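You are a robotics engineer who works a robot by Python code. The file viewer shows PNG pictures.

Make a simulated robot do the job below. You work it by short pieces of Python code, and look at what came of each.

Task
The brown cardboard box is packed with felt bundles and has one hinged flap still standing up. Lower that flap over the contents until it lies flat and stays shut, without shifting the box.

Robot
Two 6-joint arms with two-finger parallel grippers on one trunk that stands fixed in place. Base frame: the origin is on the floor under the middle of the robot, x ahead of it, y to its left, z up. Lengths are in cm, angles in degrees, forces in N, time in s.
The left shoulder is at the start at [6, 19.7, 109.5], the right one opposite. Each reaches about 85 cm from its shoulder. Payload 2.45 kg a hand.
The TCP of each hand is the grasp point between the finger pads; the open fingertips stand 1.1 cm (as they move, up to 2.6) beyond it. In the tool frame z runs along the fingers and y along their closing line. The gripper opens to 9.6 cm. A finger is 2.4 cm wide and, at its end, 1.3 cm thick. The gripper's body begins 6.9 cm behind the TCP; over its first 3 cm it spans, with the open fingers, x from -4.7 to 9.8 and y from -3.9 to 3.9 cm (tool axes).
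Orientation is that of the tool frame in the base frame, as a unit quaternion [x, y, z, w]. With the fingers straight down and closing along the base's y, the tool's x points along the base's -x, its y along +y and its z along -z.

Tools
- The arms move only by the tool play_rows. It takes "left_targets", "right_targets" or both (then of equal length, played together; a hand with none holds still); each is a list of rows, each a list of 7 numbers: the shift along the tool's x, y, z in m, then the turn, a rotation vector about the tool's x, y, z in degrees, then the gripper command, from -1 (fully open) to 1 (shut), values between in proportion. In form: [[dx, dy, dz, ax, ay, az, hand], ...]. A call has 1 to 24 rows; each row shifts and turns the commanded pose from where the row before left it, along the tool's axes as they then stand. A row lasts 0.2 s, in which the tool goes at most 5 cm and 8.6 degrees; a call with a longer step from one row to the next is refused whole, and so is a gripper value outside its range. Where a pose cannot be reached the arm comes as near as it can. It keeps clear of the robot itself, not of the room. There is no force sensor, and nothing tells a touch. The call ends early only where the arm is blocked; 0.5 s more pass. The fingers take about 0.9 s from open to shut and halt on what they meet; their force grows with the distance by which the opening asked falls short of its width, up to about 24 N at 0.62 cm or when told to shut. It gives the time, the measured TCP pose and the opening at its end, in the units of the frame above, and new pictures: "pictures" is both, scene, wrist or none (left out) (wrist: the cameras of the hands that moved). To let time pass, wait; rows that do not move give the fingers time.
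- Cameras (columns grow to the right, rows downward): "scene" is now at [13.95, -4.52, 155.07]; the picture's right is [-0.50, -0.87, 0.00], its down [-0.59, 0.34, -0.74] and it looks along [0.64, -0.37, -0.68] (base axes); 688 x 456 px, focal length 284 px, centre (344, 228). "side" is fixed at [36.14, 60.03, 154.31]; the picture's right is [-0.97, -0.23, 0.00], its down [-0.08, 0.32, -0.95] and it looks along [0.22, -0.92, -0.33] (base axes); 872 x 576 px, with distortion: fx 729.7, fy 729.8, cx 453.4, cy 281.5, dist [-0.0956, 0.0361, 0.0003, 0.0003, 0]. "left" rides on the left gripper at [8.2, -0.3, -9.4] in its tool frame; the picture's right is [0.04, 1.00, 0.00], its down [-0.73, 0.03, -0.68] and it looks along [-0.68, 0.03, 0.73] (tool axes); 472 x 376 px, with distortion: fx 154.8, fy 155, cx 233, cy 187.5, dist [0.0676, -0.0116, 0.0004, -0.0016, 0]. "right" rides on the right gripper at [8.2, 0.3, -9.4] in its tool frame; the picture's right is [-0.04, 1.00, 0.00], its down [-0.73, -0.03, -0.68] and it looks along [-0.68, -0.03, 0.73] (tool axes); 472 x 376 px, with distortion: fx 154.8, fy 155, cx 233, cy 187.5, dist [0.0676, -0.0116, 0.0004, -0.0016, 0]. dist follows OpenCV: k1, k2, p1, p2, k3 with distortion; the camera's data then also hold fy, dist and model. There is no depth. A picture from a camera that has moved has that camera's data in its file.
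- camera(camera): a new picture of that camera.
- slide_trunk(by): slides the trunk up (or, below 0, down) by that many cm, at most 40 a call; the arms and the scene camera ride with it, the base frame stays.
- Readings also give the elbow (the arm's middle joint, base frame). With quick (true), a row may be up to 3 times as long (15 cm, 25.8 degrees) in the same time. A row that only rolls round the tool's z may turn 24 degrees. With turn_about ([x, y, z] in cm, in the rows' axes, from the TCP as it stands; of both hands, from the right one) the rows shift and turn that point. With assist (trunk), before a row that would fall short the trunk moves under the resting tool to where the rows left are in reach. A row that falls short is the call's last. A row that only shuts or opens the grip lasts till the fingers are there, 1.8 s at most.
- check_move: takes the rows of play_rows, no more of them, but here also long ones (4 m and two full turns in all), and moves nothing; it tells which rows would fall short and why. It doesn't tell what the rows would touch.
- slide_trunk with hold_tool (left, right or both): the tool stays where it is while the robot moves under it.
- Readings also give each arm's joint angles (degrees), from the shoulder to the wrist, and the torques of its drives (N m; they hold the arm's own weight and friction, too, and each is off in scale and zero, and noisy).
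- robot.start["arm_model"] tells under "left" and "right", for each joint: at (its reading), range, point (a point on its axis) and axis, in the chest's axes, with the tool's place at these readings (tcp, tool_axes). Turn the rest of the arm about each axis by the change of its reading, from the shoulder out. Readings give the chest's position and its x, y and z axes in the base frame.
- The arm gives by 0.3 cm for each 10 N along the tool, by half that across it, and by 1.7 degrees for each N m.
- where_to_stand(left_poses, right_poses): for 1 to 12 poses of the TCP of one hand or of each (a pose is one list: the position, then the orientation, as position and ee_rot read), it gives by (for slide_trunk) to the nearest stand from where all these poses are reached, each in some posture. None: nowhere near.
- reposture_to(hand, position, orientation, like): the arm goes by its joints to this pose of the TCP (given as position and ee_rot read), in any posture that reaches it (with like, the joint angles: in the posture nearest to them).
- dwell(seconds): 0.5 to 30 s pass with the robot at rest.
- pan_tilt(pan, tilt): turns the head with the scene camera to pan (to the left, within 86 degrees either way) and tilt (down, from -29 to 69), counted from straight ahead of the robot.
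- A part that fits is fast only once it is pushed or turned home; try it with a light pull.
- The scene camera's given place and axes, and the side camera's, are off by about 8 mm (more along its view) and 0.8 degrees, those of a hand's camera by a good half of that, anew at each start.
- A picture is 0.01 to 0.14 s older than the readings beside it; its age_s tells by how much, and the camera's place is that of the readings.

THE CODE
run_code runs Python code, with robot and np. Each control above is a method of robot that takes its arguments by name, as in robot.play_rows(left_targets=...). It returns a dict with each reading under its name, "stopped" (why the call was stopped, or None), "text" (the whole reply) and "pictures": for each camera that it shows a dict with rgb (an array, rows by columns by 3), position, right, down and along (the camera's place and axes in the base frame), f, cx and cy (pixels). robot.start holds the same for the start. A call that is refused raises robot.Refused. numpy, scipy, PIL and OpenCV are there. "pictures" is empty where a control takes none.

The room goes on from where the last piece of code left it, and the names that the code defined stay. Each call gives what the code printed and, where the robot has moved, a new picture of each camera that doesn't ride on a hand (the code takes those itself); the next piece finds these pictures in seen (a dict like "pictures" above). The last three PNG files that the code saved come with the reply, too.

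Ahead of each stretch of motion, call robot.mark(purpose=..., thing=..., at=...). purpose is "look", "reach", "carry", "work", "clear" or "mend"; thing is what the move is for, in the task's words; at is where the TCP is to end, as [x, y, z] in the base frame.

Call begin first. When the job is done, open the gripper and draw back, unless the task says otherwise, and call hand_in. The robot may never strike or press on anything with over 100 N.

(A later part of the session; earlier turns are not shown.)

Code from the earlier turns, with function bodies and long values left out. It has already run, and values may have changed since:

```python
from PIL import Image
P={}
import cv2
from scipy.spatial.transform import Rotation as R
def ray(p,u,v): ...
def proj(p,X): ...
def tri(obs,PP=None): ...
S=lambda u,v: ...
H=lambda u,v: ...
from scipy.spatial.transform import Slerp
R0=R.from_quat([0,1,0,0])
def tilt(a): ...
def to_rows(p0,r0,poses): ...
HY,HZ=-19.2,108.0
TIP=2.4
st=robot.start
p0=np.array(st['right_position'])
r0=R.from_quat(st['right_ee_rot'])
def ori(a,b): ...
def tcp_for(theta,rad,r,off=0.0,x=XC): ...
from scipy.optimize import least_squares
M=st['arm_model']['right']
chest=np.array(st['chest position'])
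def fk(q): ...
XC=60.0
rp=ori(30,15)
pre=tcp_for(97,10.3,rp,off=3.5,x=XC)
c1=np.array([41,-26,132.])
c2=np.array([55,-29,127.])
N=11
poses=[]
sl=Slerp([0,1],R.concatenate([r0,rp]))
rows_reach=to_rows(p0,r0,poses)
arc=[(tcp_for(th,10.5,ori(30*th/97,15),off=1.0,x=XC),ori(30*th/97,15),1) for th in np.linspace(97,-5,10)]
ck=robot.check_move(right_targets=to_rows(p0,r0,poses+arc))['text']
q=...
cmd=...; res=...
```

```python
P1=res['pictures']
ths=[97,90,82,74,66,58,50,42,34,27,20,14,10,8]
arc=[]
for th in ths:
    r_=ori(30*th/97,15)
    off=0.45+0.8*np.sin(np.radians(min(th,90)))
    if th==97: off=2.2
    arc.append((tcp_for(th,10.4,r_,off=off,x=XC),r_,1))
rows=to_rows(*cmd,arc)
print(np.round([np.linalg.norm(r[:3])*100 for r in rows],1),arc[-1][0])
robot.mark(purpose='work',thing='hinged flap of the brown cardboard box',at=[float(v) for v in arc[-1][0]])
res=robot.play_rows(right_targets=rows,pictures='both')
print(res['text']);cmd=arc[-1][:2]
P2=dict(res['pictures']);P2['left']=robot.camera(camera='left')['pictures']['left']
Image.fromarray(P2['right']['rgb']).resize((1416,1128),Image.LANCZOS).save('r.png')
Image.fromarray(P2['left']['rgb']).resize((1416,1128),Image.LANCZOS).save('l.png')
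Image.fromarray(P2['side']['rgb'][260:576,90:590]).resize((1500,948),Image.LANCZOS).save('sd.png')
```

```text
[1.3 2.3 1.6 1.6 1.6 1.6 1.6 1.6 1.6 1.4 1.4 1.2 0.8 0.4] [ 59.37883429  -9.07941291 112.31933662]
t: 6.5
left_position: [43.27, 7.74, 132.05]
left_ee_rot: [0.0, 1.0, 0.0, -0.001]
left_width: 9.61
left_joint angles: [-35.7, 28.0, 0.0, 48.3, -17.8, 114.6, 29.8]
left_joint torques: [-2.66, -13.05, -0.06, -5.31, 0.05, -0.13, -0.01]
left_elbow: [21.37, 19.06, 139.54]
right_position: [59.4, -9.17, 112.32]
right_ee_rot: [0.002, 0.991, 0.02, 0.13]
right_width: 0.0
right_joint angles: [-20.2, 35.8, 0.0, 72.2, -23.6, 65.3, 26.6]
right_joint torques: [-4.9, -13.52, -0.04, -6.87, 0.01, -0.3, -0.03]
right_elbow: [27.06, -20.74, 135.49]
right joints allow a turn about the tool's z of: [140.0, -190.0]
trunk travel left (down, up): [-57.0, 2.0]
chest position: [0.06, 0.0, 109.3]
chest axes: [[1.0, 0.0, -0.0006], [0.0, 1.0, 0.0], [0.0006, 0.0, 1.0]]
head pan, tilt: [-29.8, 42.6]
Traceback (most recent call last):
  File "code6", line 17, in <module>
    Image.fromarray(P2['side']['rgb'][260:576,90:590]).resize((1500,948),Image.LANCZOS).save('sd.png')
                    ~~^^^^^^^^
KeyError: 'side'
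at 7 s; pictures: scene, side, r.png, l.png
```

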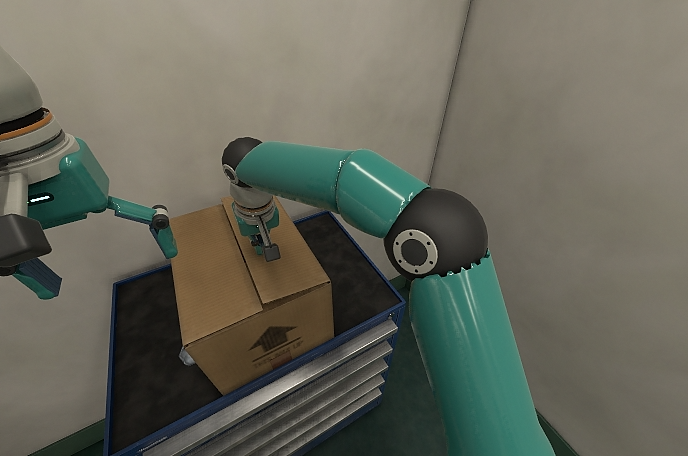

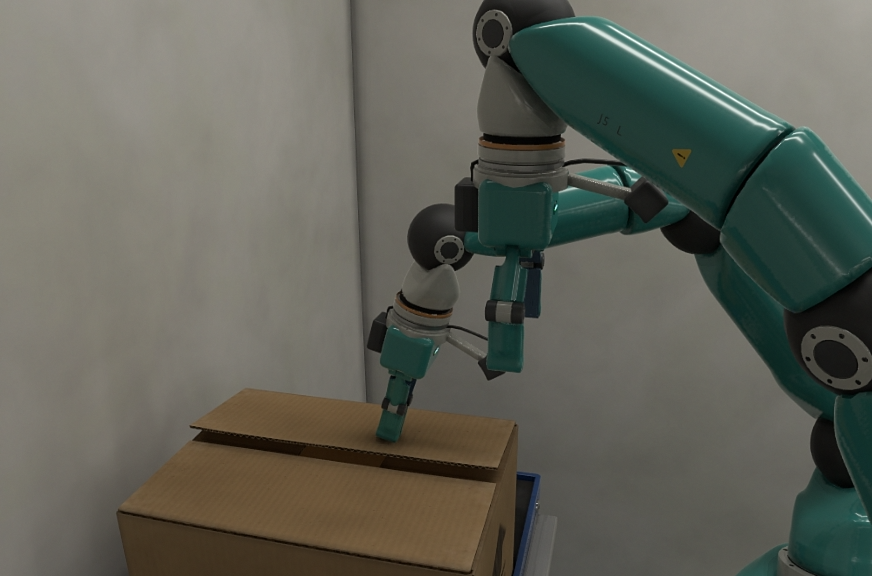

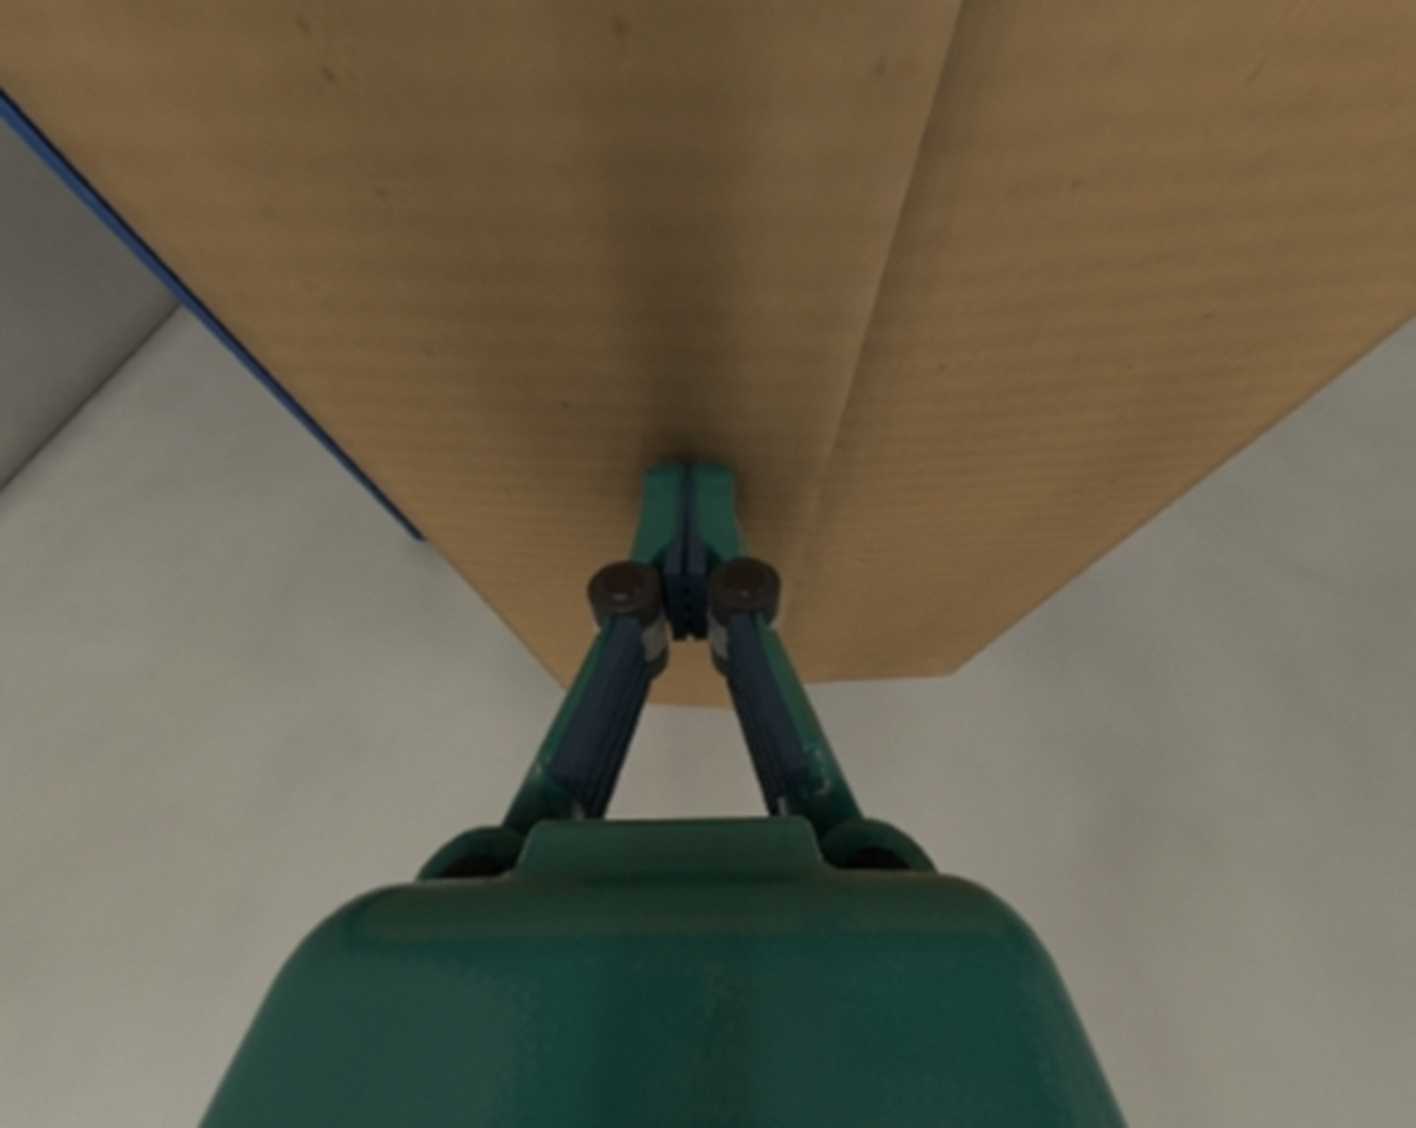

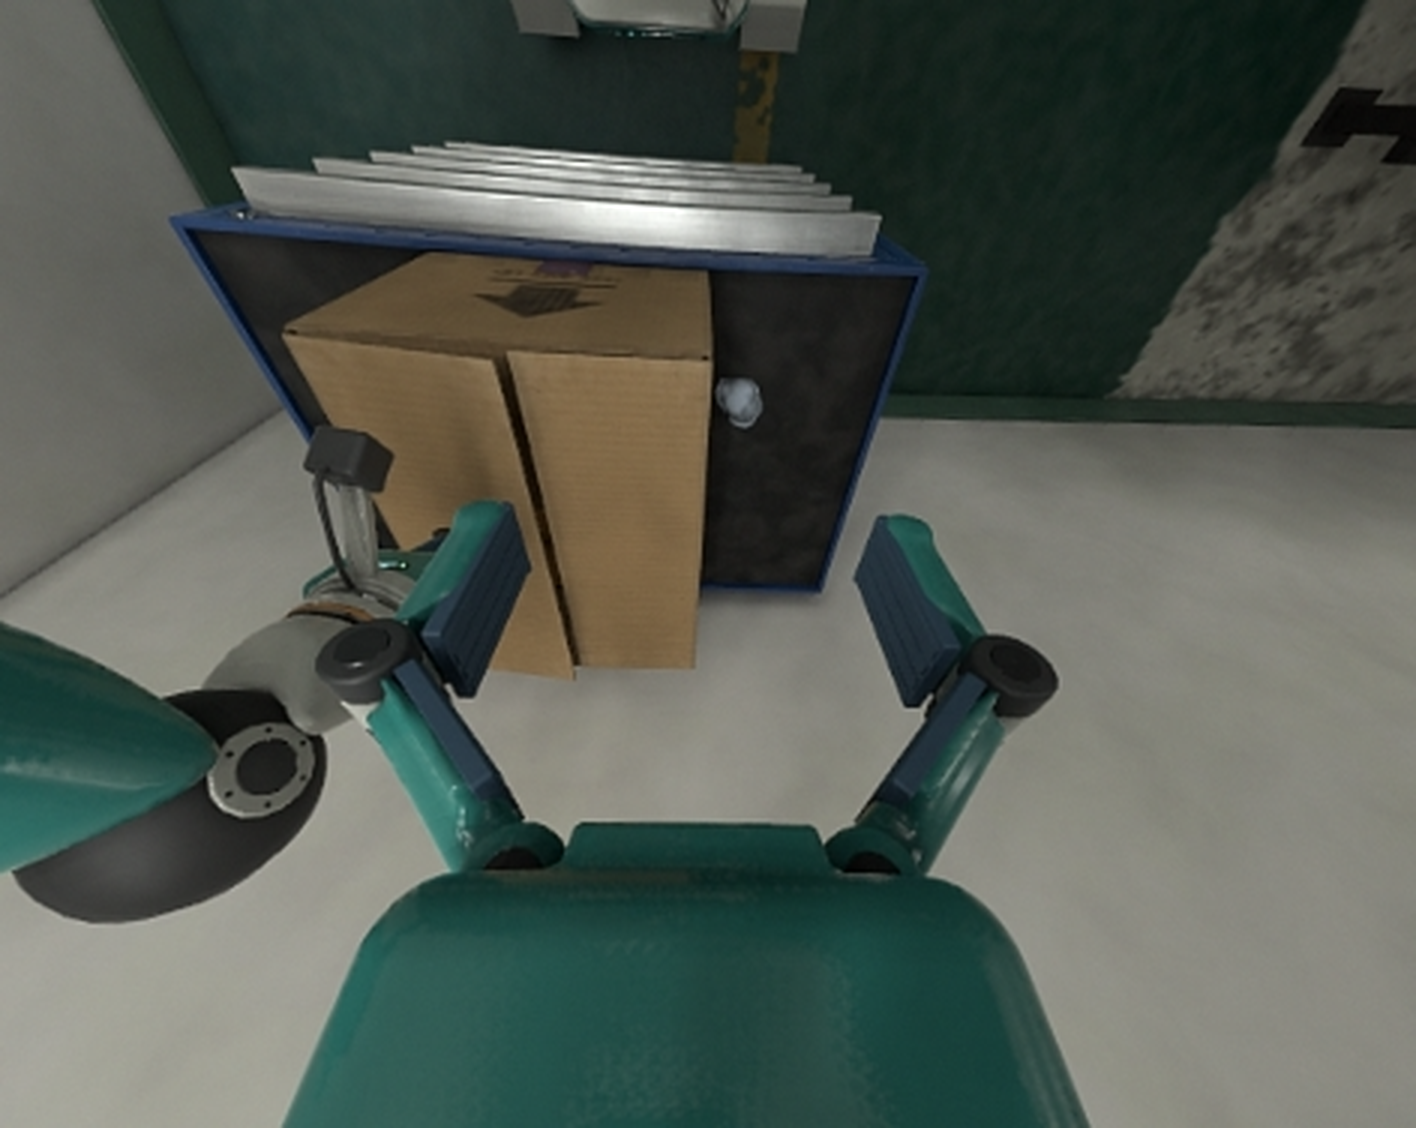

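```python
pa,ra=cmd
rf=ori(0,15)
pb=np.array([pa[0],-8.85,pa[2]-1.75])
sl=Slerp([0,1],R.concatenate([ra,rf]))
ps=[(pa+(pb-pa)*s,sl(s),1) for s in [.3,.6,.85,1,1]]
robot.mark(purpose='work',thing='hinged flap of the brown cardboard box',at=[float(v) for v in pb])
res=robot.play_rows(right_targets=to_rows(pa,ra,ps),pictures='wrist')
print(pb,res['text']);cmd=(pb,rf)
def snap():
    Q={c:robot.camera(camera=c)['pictures'][c] for c in ['scene','side','left','right']}
    Image.fromarray(Q['left']['rgb'][70:240,70:270]).resize((1200,1020),Image.LANCZOS).save('l.png')
    Image.fromarray(Q['side']['rgb'][340:576,90:590]).resize((1500,708),Image.LANCZOS).save('sd.png')
    Image.fromarray(Q['scene']['rgb'][170:410,140:380]).resize((1200,1200),Image.LANCZOS).save('s.png')
    return Q
P3=snap()
```

```text
[ 59.37883429  -8.85       110.56933662] t: 7.6
left_position: [43.18, 7.72, 132.08]
left_ee_rot: [0.0, 1.0, 0.0, 0.0]
left_width: 9.61
left_joint angles: [-35.7, 28.0, 0.0, 48.4, -17.8, 114.5, 29.8]
left_joint torques: [-2.57, -13.56, -0.03, -5.0, 0.03, -0.16, 0.01]
left_elbow: [21.33, 19.06, 139.5]
right_position: [59.18, -8.84, 111.09]
right_ee_rot: [0.002, 0.991, 0.002, 0.132]
right_width: 0.0
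right_joint angles: [-20.9, 36.7, 0.0, 74.0, -26.4, 63.8, 29.0]
right_joint torques: [-3.79, -9.41, -0.17, -4.07, -0.19, 0.08, 0.02]
right_elbow: [27.39, -20.64, 135.83]
right joints allow a turn about the tool's z of: [140.0, -200.0]
trunk travel left (down, up): [-57.0, 2.0]
chest position: [-0.11, 0.05, 109.3]
chest axes: [[1.0, 0.0, 0.0001], [0.0, 1.0, 0.0], [-0.0001, 0.0, 1.0]]
head pan, tilt: [-29.8, 42.6]
at 8 s; pictures: scene, side, l.png, sd.png, s.png
```

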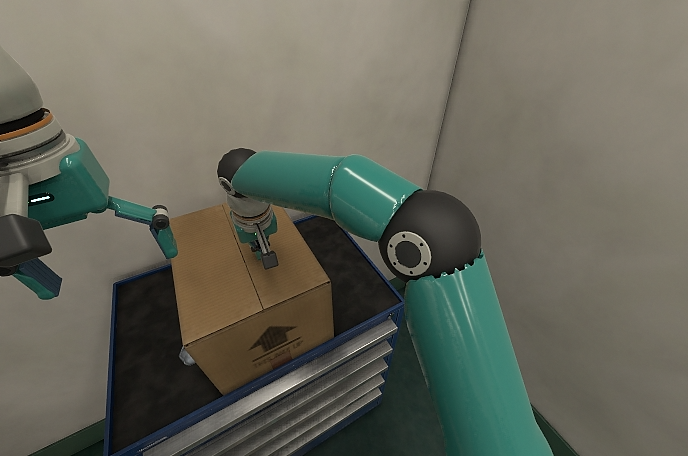

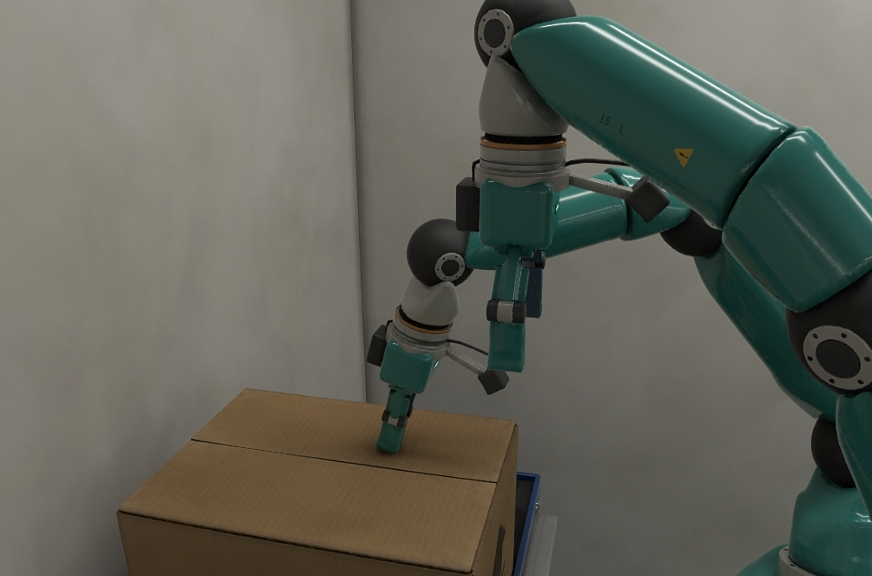

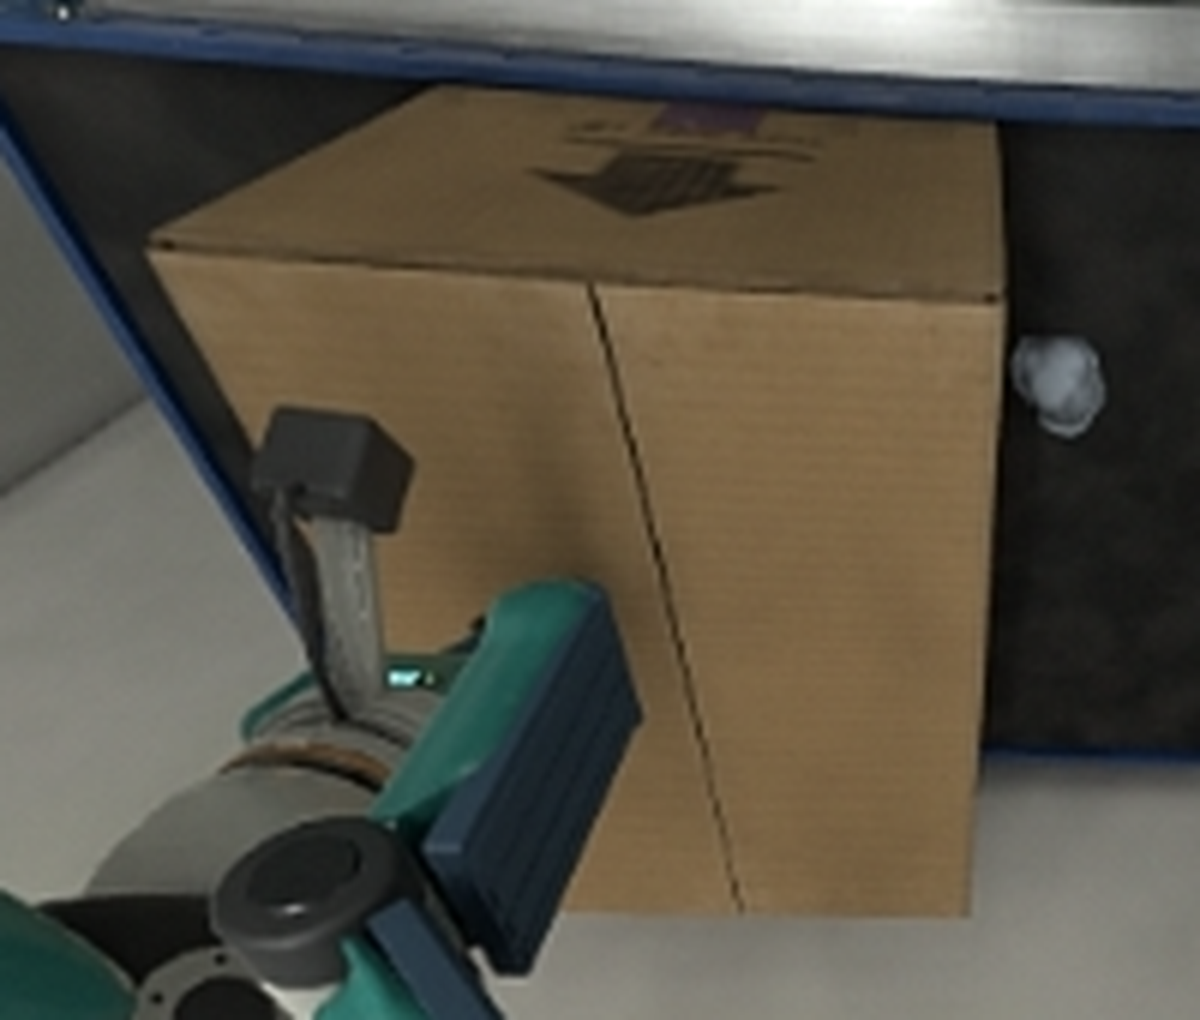

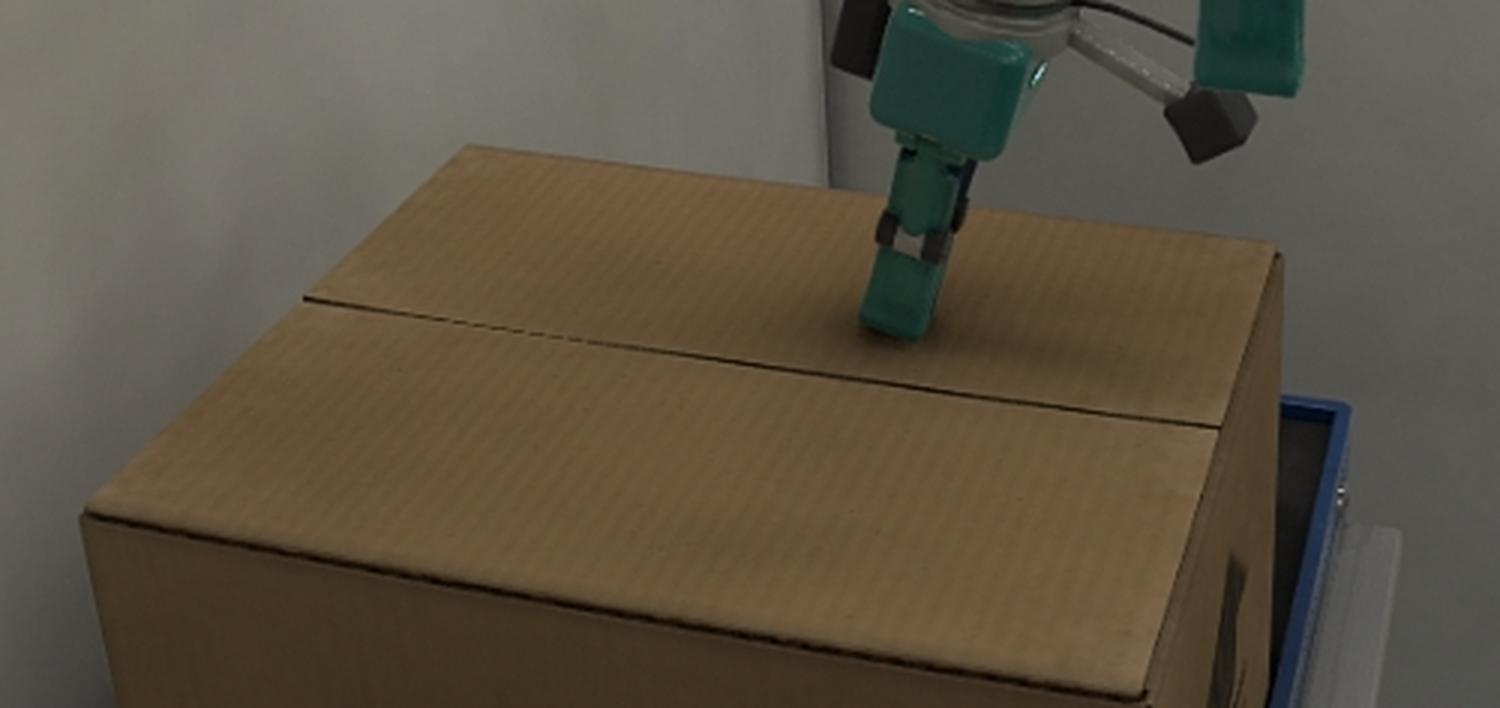

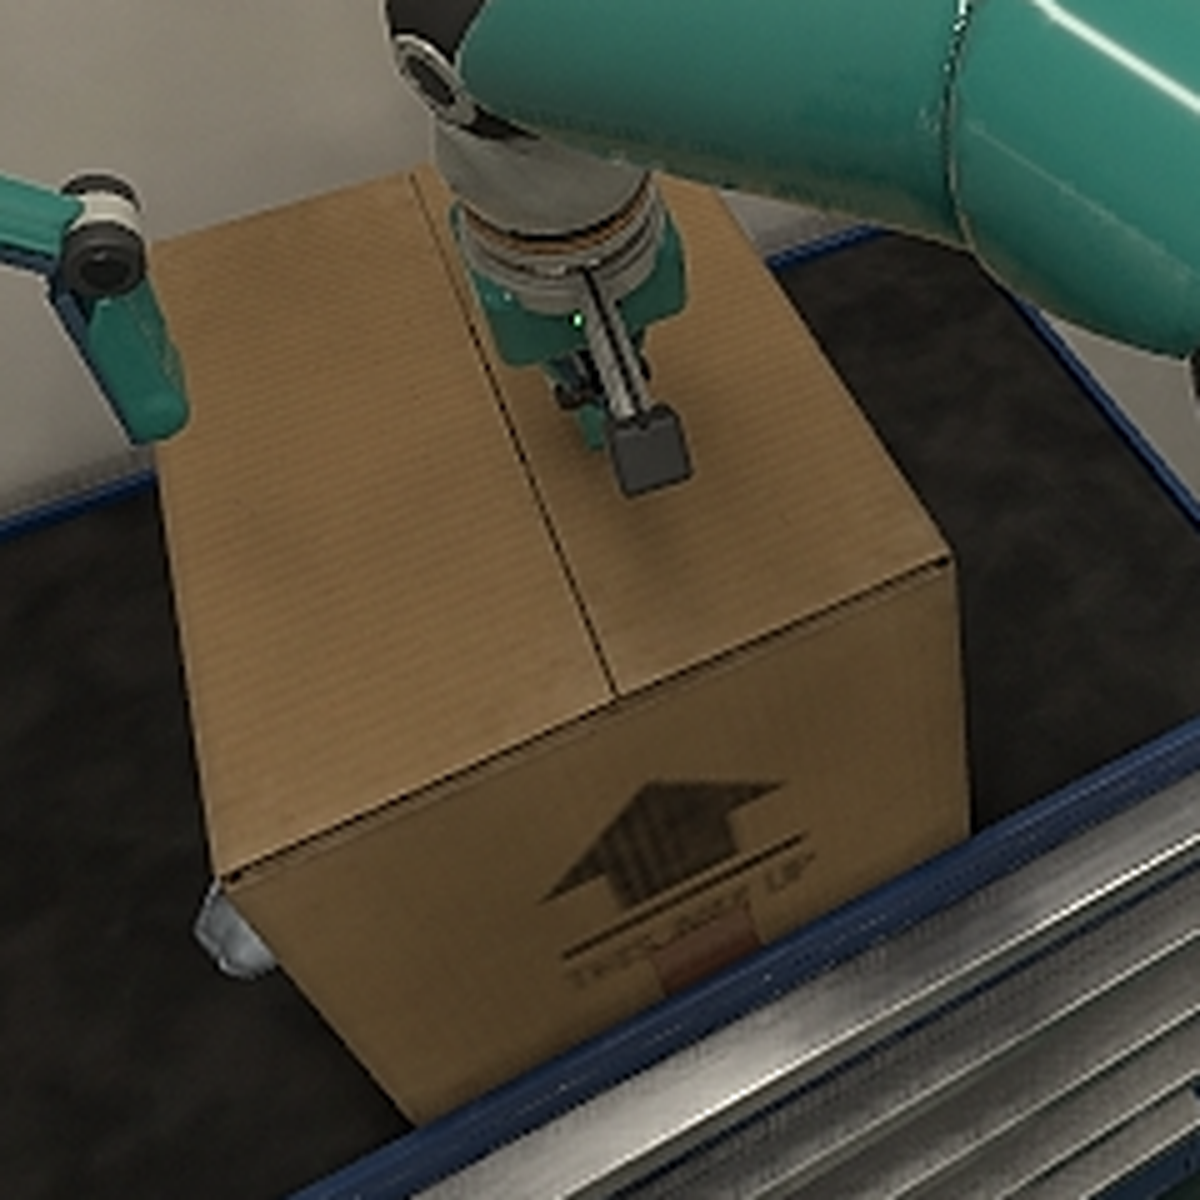

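```python
pa,ra=cmd
pe=np.array([48,-16,124.])
c1=pa+[0,0,6];c2=np.array([54,-12.5,122.])
ps=[];N=9
for i in range(1,N+1):
    u=i/N;s=0.4*u+0.6*(3*u*u-2*u**3)
    q=(1-s)**3*pa+3*(1-s)**2*s*c1+3*(1-s)*s*s*c2+s**3*pe
    ps.append((q,ra,1 if i<3 else -1))
rows=to_rows(pa,ra,ps)
ck=robot.check_move(right_targets=rows)['text'];print(ck)
if 'would fall short' not in ck:
    robot.mark(purpose='clear',thing='hinged flap of the brown cardboard box',at=[float(v) for v in pe])
    res=robot.play_rows(right_targets=rows,pictures='wrist')
    print(res['text']);cmd=(pe,ra)
    P4=snap()
```

```text
every row is in reach
t: 9.8
left_position: [43.23, 7.71, 132.06]
left_ee_rot: [0.0, 1.0, 0.0, -0.001]
left_width: 9.61
left_joint angles: [-35.7, 28.1, 0.0, 48.3, -17.8, 114.6, 29.8]
left_joint torques: [-2.74, -13.61, -0.09, -4.95, 0.0, -0.18, 0.0]
left_elbow: [21.17, 19.02, 139.28]
right_position: [47.95, -16.01, 124.09]
right_ee_rot: [0.0, 0.991, 0.001, 0.134]
right_width: 9.62
right_joint angles: [-23.7, 12.4, 0.0, 83.3, -24.6, 78.5, 24.7]
right_joint torques: [-3.35, -7.38, 0.01, -6.82, -0.06, -0.27, 0.03]
right_elbow: [15.79, -26.72, 141.34]
right joints allow a turn about the tool's z of: [140.0, -190.0]
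trunk travel left (down, up): [-57.0, 2.0]
chest position: [-0.06, 0.04, 109.28]
chest axes: [[1.0, 0.0, -0.0004], [0.0, 1.0, 0.0001], [0.0004, -0.0001, 1.0]]
head pan, tilt: [-29.8, 42.6]
at 10 s; pictures: scene, side, l.png, sd.png, s.png
```

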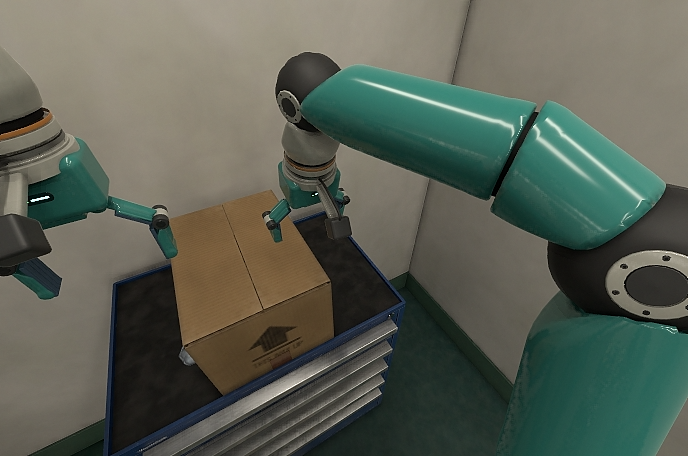

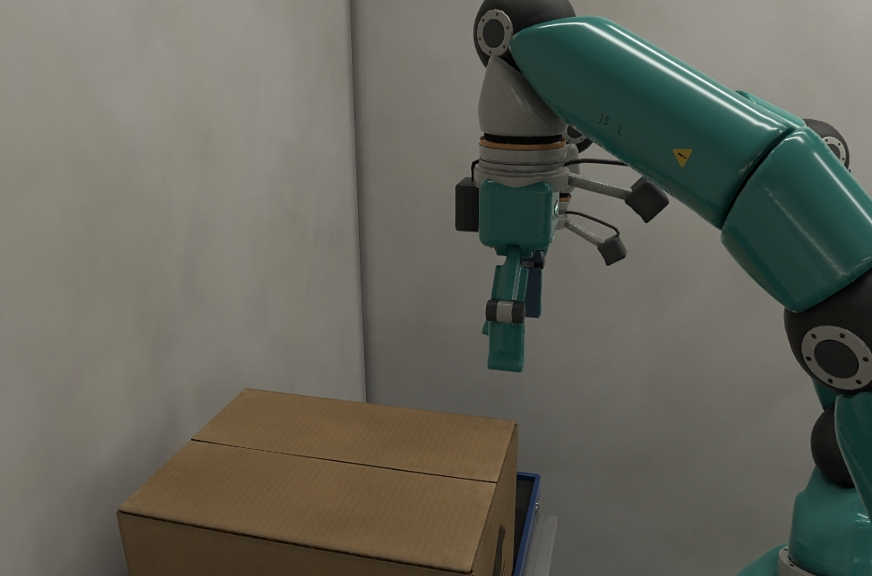

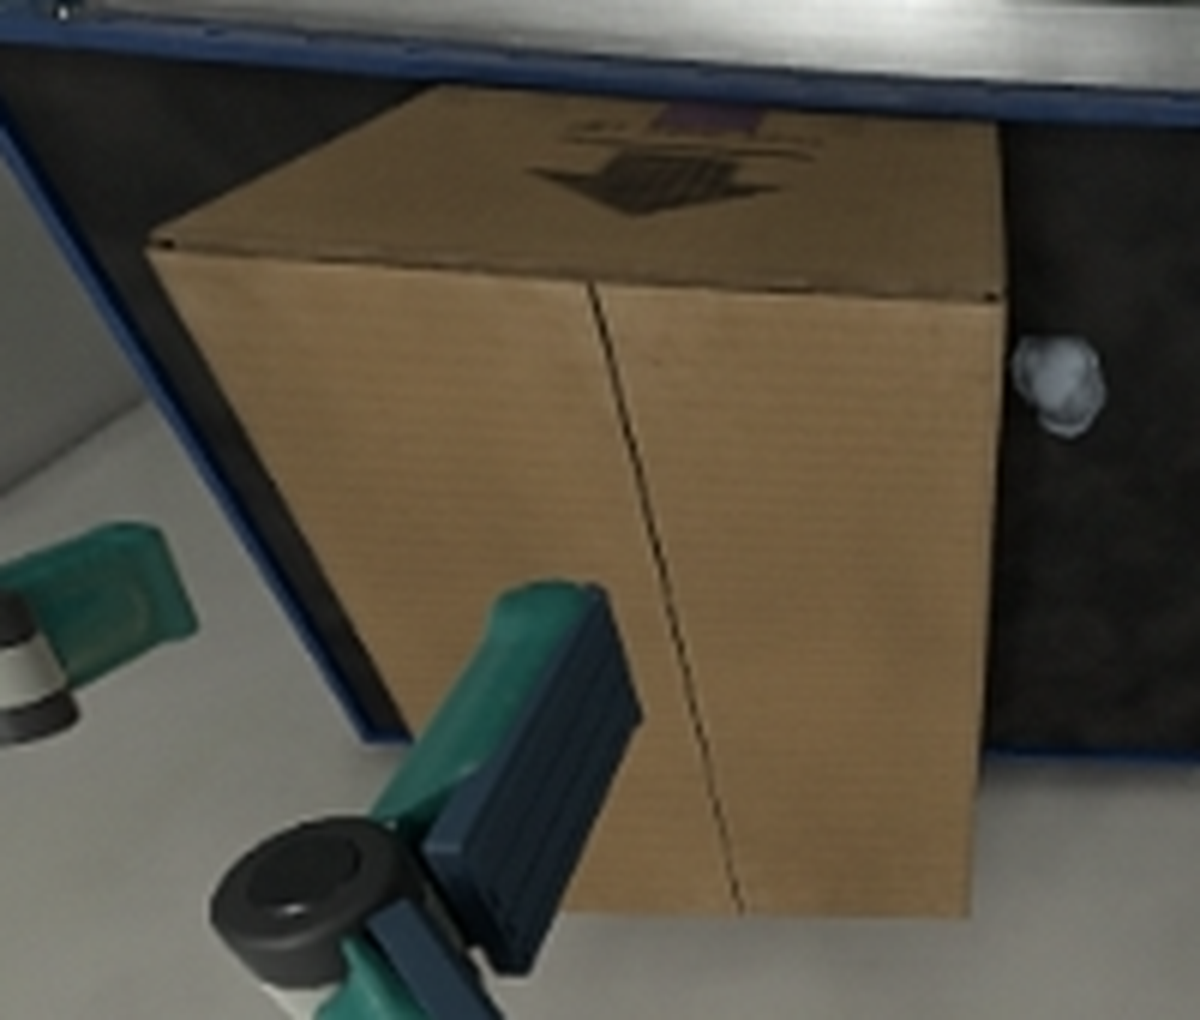

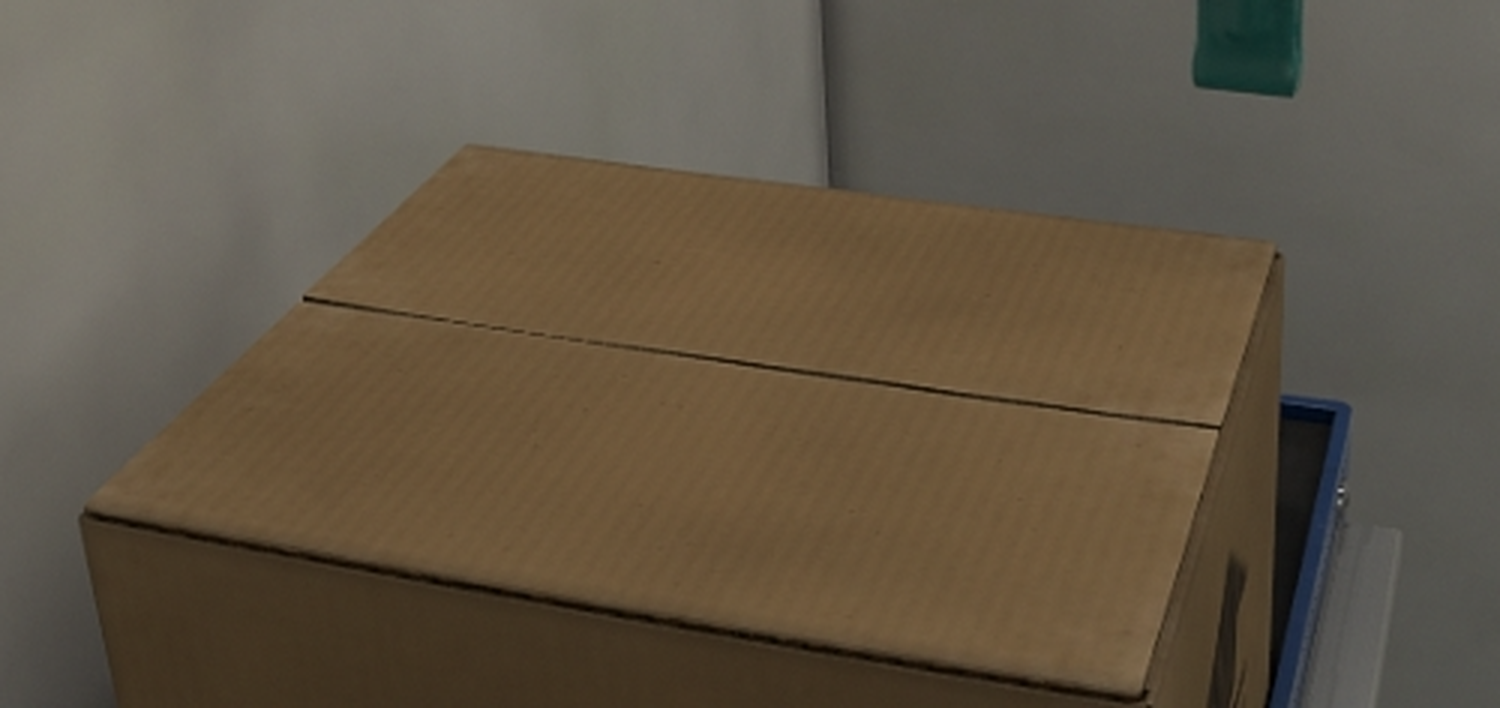

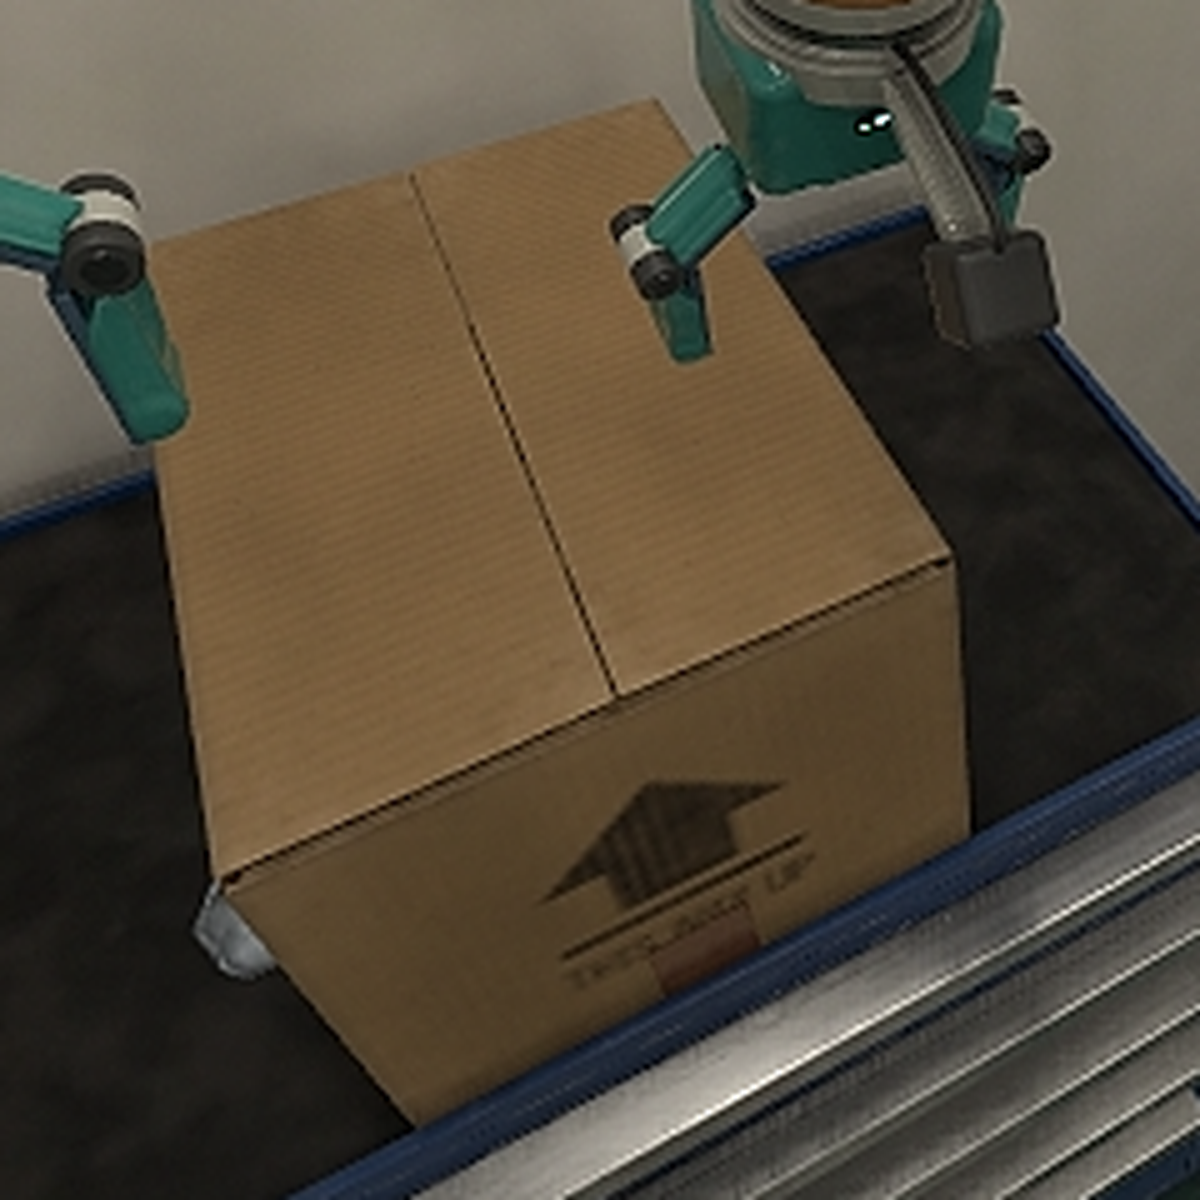

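```python
robot.dwell(seconds=3)
s5=robot.camera(camera='side')['pictures']['side']['rgb']
def shift(a,b,box):
    y0,y1,x0,x1=box
    g=lambda im:cv2.cvtColor(np.ascontiguousarray(im[y0:y1,x0:x1]),cv2.COLOR_RGB2GRAY).astype(np.float32)
    W=np.eye(2,3,dtype=np.float32)
    return cv2.findTransformECC(g(a),g(b),W,cv2.MOTION_TRANSLATION)[1][:,2].round(2)
print('far corner vs start, px',shift(P['side']['rgb'],s5,(490,560,100,170)))
print('near corner vs start, px',shift(P['side']['rgb'],s5,(520,576,440,510)))
print('flap edge vs pressed, px',shift(P3['side']['rgb'],s5,(420,460,175,230)))
```

```text
far corner vs start, px [-0.05 -0.02]
near corner vs start, px [ 0. -0.]
flap edge vs pressed, px [0.16 0.04]
at 13 s; pictures: scene, side
```

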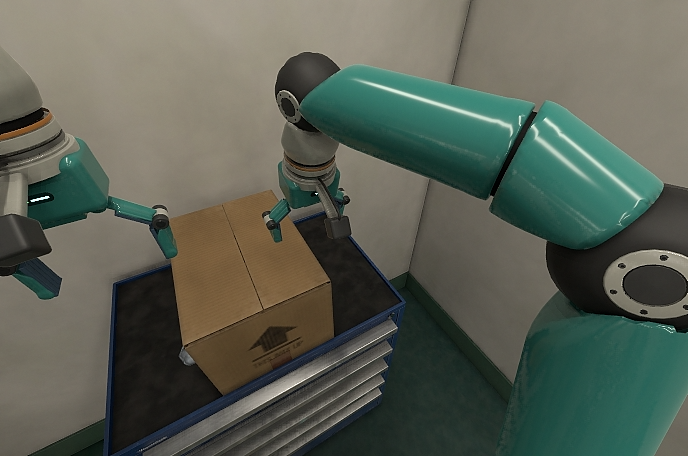

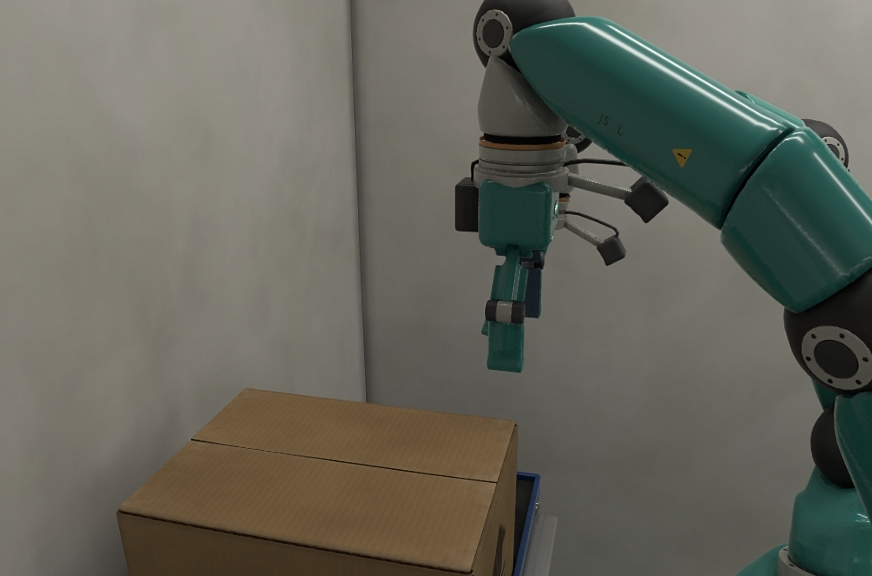

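Request:
hand_in()

```text
Handed in.
```

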